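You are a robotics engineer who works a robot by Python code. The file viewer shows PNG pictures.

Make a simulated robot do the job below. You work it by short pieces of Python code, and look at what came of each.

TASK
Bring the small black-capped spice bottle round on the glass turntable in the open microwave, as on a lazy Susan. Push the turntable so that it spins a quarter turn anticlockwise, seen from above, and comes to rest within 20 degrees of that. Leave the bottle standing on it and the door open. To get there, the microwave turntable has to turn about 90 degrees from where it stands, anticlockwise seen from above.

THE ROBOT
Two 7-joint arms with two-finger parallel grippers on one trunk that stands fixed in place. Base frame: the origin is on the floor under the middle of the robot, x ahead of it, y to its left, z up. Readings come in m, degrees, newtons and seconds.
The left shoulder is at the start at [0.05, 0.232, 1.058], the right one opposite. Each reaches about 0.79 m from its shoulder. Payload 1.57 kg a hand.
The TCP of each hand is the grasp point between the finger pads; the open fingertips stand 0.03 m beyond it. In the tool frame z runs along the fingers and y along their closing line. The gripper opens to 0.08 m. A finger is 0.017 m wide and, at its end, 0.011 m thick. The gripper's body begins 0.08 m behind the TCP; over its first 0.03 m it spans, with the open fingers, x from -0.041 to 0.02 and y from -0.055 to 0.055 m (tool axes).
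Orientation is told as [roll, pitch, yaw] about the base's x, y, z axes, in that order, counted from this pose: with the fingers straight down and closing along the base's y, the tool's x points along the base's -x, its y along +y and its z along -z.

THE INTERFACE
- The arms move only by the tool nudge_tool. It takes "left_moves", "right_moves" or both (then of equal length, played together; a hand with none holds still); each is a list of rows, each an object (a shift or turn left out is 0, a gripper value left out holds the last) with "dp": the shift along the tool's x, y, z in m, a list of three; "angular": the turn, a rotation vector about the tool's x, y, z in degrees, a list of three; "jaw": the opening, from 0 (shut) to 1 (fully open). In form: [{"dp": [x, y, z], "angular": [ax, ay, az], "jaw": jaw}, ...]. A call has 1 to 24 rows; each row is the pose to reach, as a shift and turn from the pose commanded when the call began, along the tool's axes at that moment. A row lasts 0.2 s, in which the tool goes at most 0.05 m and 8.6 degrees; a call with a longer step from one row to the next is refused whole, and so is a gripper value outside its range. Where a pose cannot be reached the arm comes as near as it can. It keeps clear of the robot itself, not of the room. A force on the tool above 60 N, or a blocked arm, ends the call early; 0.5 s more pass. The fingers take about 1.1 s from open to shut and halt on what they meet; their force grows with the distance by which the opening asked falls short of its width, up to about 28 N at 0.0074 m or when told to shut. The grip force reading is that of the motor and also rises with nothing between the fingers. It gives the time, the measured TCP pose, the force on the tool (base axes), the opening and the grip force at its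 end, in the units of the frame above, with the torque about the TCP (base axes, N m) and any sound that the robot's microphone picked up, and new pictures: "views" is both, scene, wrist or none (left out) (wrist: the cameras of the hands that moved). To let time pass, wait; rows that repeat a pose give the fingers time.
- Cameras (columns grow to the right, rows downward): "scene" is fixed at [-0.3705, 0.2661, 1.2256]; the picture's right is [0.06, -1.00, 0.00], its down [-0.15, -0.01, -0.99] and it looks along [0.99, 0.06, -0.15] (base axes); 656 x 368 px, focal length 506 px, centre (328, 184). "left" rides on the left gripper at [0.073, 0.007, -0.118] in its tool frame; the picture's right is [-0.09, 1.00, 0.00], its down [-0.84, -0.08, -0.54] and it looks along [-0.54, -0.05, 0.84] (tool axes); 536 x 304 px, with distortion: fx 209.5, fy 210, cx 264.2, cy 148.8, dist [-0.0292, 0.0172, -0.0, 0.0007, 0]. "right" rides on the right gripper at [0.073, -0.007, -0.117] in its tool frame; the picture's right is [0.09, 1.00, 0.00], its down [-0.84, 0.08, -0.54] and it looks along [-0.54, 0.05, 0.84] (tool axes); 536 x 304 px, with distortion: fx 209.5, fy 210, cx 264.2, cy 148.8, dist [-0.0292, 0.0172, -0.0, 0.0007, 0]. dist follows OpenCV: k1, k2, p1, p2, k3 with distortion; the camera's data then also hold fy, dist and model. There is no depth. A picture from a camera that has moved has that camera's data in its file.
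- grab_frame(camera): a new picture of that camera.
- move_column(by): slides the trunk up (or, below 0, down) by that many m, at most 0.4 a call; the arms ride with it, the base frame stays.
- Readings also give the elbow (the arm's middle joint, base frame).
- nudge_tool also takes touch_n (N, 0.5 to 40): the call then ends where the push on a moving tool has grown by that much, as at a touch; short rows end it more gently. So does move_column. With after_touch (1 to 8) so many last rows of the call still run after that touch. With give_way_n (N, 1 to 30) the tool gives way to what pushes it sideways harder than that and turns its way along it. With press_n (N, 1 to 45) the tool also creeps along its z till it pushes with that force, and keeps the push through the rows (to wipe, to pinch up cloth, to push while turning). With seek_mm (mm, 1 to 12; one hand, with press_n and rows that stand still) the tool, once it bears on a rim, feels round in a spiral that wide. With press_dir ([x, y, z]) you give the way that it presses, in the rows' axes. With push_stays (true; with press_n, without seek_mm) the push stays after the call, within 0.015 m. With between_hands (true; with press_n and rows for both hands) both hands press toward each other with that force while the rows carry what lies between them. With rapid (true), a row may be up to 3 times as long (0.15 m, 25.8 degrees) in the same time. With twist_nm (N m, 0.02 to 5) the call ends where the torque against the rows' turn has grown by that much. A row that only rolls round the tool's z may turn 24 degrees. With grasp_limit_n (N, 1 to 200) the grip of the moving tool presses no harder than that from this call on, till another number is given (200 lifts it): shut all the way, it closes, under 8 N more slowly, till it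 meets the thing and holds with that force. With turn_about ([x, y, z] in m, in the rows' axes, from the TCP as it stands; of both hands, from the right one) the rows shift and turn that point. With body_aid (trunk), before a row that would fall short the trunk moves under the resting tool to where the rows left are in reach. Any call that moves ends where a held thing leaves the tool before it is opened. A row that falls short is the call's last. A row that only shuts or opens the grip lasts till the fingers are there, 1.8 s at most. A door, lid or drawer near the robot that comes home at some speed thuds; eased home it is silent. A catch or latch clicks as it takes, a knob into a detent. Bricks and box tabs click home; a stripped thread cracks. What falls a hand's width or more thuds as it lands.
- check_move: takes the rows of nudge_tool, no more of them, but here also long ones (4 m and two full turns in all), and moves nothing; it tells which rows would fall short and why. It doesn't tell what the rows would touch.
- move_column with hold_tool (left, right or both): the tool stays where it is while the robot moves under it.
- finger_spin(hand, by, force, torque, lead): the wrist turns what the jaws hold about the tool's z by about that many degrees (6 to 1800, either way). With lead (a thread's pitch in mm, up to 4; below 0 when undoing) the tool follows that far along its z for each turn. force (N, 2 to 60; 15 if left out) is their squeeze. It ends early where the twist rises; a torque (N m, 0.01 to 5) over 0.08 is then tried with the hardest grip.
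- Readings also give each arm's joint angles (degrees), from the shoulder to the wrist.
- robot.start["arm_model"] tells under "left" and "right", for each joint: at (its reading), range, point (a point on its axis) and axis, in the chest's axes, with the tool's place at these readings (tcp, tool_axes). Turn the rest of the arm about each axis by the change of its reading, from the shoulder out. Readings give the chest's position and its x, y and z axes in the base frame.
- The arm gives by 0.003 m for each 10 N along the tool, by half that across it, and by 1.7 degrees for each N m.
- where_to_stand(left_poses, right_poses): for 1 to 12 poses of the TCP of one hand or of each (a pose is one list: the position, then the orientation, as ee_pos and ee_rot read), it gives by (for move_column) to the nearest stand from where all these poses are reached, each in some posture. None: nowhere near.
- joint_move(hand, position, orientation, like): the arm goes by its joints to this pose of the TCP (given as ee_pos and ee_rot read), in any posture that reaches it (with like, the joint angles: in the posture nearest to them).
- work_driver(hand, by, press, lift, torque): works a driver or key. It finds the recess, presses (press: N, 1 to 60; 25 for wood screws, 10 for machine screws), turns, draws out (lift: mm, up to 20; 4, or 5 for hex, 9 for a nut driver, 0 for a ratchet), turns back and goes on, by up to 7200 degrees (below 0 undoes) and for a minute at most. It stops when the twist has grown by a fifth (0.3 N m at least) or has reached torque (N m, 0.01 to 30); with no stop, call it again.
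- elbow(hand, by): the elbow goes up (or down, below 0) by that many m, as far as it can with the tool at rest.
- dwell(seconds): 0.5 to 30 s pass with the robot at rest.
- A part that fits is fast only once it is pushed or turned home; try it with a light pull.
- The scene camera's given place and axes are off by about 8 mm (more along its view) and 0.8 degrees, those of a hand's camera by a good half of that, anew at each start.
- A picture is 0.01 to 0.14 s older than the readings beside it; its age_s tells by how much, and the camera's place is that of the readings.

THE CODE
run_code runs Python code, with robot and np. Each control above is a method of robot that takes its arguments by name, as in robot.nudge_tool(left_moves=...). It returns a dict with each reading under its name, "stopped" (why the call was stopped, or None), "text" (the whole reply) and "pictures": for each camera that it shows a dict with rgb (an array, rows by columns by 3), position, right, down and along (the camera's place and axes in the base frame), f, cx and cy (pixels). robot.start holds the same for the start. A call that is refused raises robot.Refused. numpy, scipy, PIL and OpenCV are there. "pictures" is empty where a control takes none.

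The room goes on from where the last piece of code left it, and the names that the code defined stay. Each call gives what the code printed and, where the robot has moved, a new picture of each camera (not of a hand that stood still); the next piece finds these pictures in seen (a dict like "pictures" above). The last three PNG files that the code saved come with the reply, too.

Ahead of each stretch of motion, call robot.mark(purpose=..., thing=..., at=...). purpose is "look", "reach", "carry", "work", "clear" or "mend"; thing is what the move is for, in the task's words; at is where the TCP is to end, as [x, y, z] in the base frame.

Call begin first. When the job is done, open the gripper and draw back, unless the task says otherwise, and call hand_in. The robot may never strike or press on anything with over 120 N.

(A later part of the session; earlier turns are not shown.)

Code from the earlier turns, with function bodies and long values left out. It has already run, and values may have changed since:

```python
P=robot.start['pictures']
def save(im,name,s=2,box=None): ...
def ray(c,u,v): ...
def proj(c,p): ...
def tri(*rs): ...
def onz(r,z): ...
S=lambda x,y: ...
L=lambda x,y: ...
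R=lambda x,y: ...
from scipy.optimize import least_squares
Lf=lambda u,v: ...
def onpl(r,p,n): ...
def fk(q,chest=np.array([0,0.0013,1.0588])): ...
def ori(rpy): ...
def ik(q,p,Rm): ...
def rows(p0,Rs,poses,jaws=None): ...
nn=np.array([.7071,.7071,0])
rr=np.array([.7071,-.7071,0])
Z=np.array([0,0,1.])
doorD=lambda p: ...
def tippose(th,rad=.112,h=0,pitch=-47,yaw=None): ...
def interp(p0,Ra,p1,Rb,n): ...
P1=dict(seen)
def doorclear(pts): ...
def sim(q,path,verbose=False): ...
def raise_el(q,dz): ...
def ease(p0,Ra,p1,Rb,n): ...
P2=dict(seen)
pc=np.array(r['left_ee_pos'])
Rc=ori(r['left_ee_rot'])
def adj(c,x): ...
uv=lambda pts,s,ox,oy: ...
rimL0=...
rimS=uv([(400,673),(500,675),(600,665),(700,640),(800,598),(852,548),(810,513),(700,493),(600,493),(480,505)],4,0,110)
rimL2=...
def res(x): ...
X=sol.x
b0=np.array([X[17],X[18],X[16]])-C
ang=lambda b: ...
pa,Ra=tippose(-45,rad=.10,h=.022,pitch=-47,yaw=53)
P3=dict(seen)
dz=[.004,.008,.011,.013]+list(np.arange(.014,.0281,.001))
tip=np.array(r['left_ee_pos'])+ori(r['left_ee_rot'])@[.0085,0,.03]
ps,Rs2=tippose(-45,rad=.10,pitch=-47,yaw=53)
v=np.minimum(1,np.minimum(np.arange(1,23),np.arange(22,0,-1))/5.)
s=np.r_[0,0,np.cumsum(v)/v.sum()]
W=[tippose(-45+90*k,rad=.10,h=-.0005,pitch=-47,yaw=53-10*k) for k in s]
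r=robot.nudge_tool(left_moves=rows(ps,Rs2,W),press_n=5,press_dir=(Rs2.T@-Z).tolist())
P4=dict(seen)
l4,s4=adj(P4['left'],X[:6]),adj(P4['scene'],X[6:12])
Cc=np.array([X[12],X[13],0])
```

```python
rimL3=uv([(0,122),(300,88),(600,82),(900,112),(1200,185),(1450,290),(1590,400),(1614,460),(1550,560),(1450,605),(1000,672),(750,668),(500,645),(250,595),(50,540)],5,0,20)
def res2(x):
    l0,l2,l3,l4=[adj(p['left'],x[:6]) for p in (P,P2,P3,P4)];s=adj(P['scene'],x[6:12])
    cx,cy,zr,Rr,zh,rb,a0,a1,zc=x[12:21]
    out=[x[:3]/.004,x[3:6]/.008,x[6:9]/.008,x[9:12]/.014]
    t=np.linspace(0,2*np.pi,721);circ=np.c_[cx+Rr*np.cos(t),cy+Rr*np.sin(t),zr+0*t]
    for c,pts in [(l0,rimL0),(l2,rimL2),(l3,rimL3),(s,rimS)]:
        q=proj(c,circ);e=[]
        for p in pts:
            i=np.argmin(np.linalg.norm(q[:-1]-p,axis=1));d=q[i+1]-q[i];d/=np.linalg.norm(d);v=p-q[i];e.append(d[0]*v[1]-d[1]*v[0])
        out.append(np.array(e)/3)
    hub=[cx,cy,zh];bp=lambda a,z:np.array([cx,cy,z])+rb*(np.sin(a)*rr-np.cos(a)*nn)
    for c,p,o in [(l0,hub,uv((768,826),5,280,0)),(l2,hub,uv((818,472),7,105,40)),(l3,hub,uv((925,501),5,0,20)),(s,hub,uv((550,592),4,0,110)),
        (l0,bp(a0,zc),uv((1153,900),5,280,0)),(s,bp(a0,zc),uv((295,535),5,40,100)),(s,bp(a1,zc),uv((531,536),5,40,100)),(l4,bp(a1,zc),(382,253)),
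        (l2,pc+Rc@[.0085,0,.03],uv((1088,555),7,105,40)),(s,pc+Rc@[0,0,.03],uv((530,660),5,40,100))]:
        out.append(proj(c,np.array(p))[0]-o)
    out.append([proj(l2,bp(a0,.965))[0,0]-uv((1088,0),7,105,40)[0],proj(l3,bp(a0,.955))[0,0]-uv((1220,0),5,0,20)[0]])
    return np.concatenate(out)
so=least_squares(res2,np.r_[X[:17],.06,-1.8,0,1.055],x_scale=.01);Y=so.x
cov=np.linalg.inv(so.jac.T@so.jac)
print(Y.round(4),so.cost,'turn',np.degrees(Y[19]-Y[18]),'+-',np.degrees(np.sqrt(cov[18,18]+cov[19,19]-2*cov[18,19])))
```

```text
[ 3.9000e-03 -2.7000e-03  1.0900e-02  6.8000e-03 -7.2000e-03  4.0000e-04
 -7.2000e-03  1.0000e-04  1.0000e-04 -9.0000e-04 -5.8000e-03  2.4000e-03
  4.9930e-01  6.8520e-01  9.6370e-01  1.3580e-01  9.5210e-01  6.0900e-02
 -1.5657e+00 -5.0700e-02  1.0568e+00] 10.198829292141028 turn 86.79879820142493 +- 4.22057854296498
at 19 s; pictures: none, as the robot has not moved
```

```python
pe=np.array(r['left_ee_pos']);Re=ori(r['left_ee_rot'])
steps=[(0,.003),(0,.010),(.004,.021),(.015,.034),(.035,.047),(.06,.059),(.088,.070),(.115,.080),(.138,.088),(.156,.094),(.167,.098),(.172,.1)]
O=[(pe-b*nn+h*Z,Re) for b,h in steps]
print(sim(r['left_joint angles'],O))
robot.mark(purpose='clear',thing='microwave turntable',at=O[-1][0].tolist())
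r=robot.nudge_tool(left_moves=rows(pe,Re,O,[0,0,0,0,0,0,.2,.4,.6,.8,1,1]))
print(r['text'])
```

```text
(array([  -4.82203079,  126.86237627,  -20.22885932,  139.95210975,
       -139.55832906,   58.78528181,  -57.90038966]), np.float64(0.159), 7, array([0.083, 0.473, 1.425]))
clock: 21.3
left_ee_pos: [0.3643, 0.4565, 1.0847]
left_ee_rot: [-0.1, -47.0, 43.1]
left_ft_force: [0.1, 0.3, 0.4]
left_moment: [0.03, 0.04, 0.0]
left_finger_gap: 0.0799
left_grasp_force: 0.1
left_joint angles: [-5.7, 126.7, -21.1, 139.7, -141.3, 58.0, -56.8]
left_elbow: [0.0834, 0.4721, 1.4265]
right_ee_pos: [0.3465, 0.0353, 1.419]
right_ee_rot: [0.0, 0.0, 0.0]
right_ft_force: [0.2, -0.6, 0.4]
right_moment: [0.0, -0.03, 0.03]
right_finger_gap: 0.08
right_grasp_force: 0.0
right_joint angles: [144.1, -5.4, -95.9, 49.3, -39.4, 115.0, -116.4]
right_elbow: [0.2205, -0.186, 1.4948]
left joints allow a turn about the tool's z of: [130.0, -250.0]
trunk travel left (down, up): [-0.427, 0.016]
chest position: [0.0003, 0.0006, 1.2586]
chest axes: [[1.0, 0.0, 0.0], [0.0, 1.0, 0.0], [0.0, 0.0, 1.0]]
at 21 s; pictures: scene, left
```

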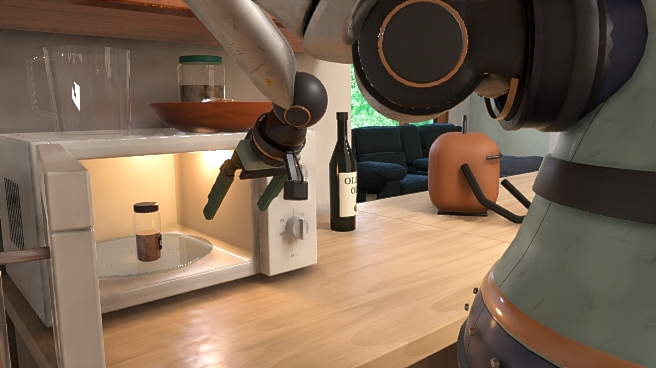

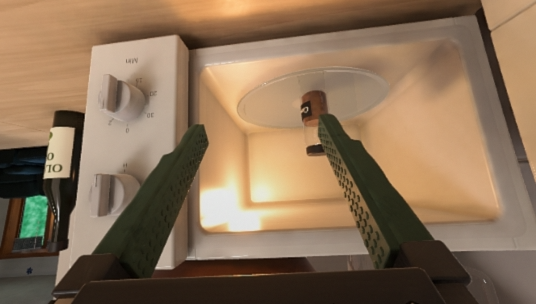

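```python
g=robot.grab_frame(camera='scene')['pictures']['scene']
def capx(im):
    m=im[198:216,120:175].astype(float).mean(2)<90;return np.argwhere(m).mean(0)+[198,120]
print(capx(P4['scene']['rgb']),capx(seen['scene']['rgb']),capx(g['rgb']))
save(np.hstack([P1['scene']['rgb'][30:368,0:290],g['rgb'][30:368,0:290]]),'s.png',3)
```

```text
[208.46706587 145.17365269] [208.46706587 145.17365269] [208.46706587 145.17365269]
at 21 s; pictures: s.png
```

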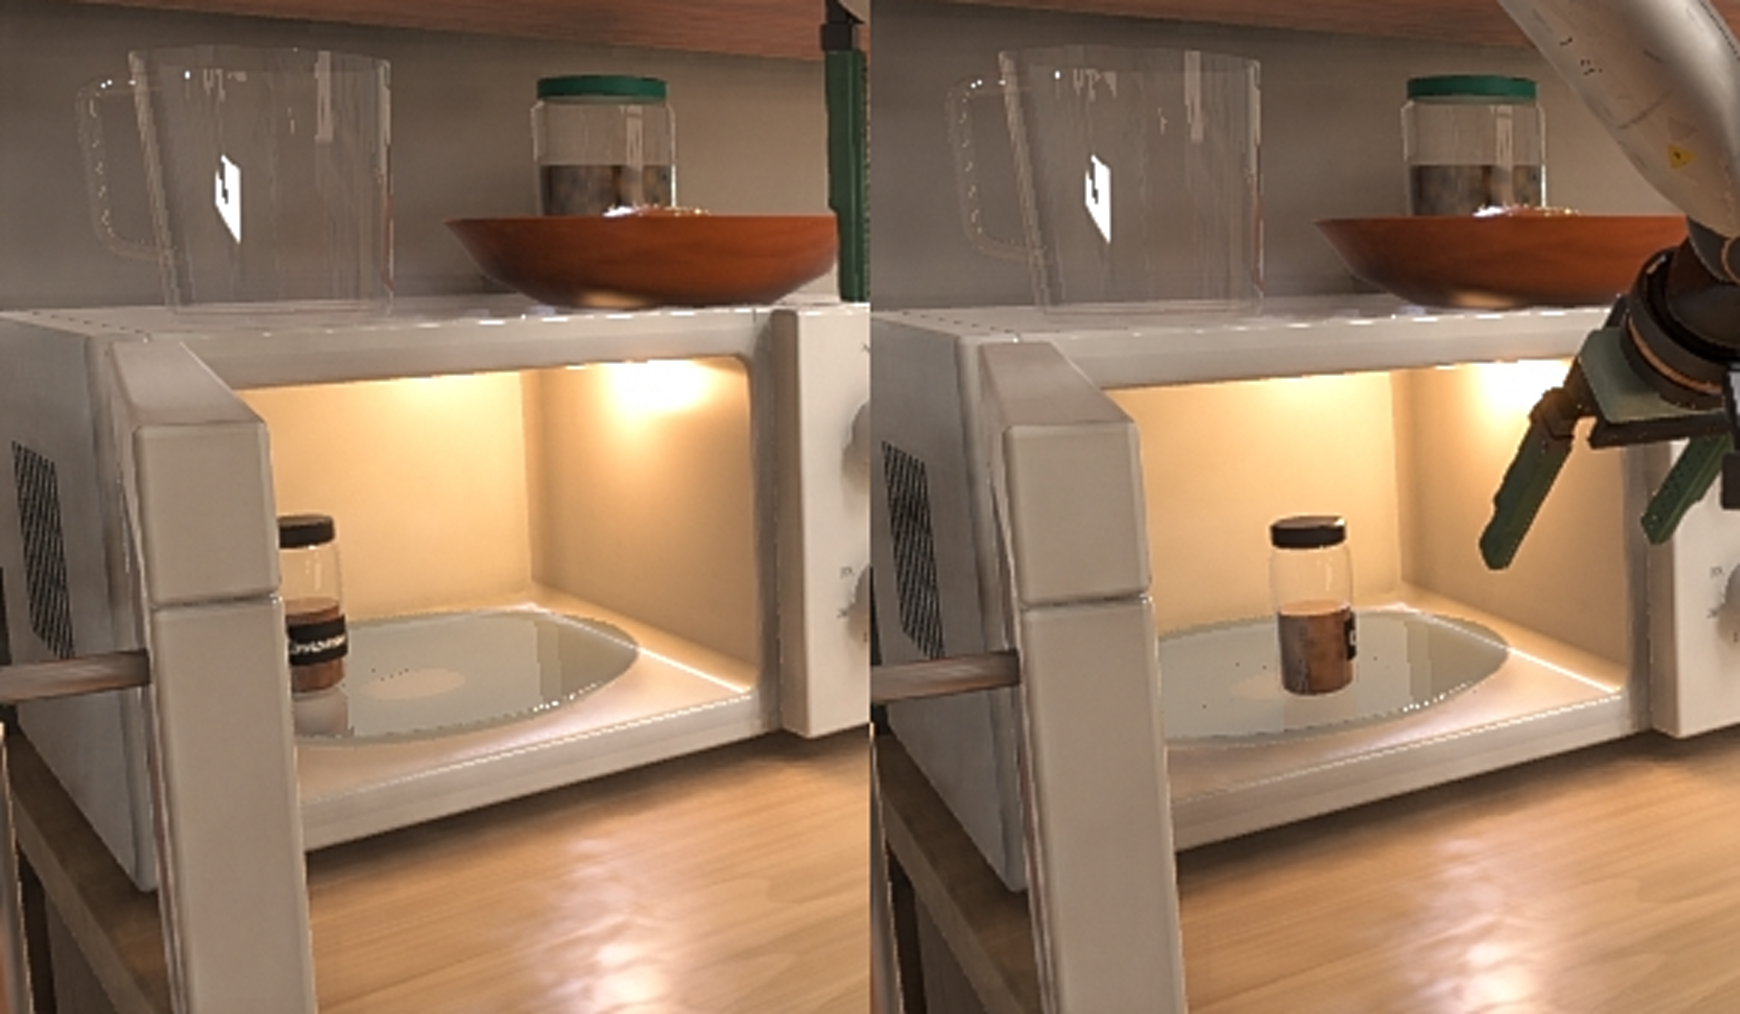

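Request:
hand_in()

```text
Handed in.
```

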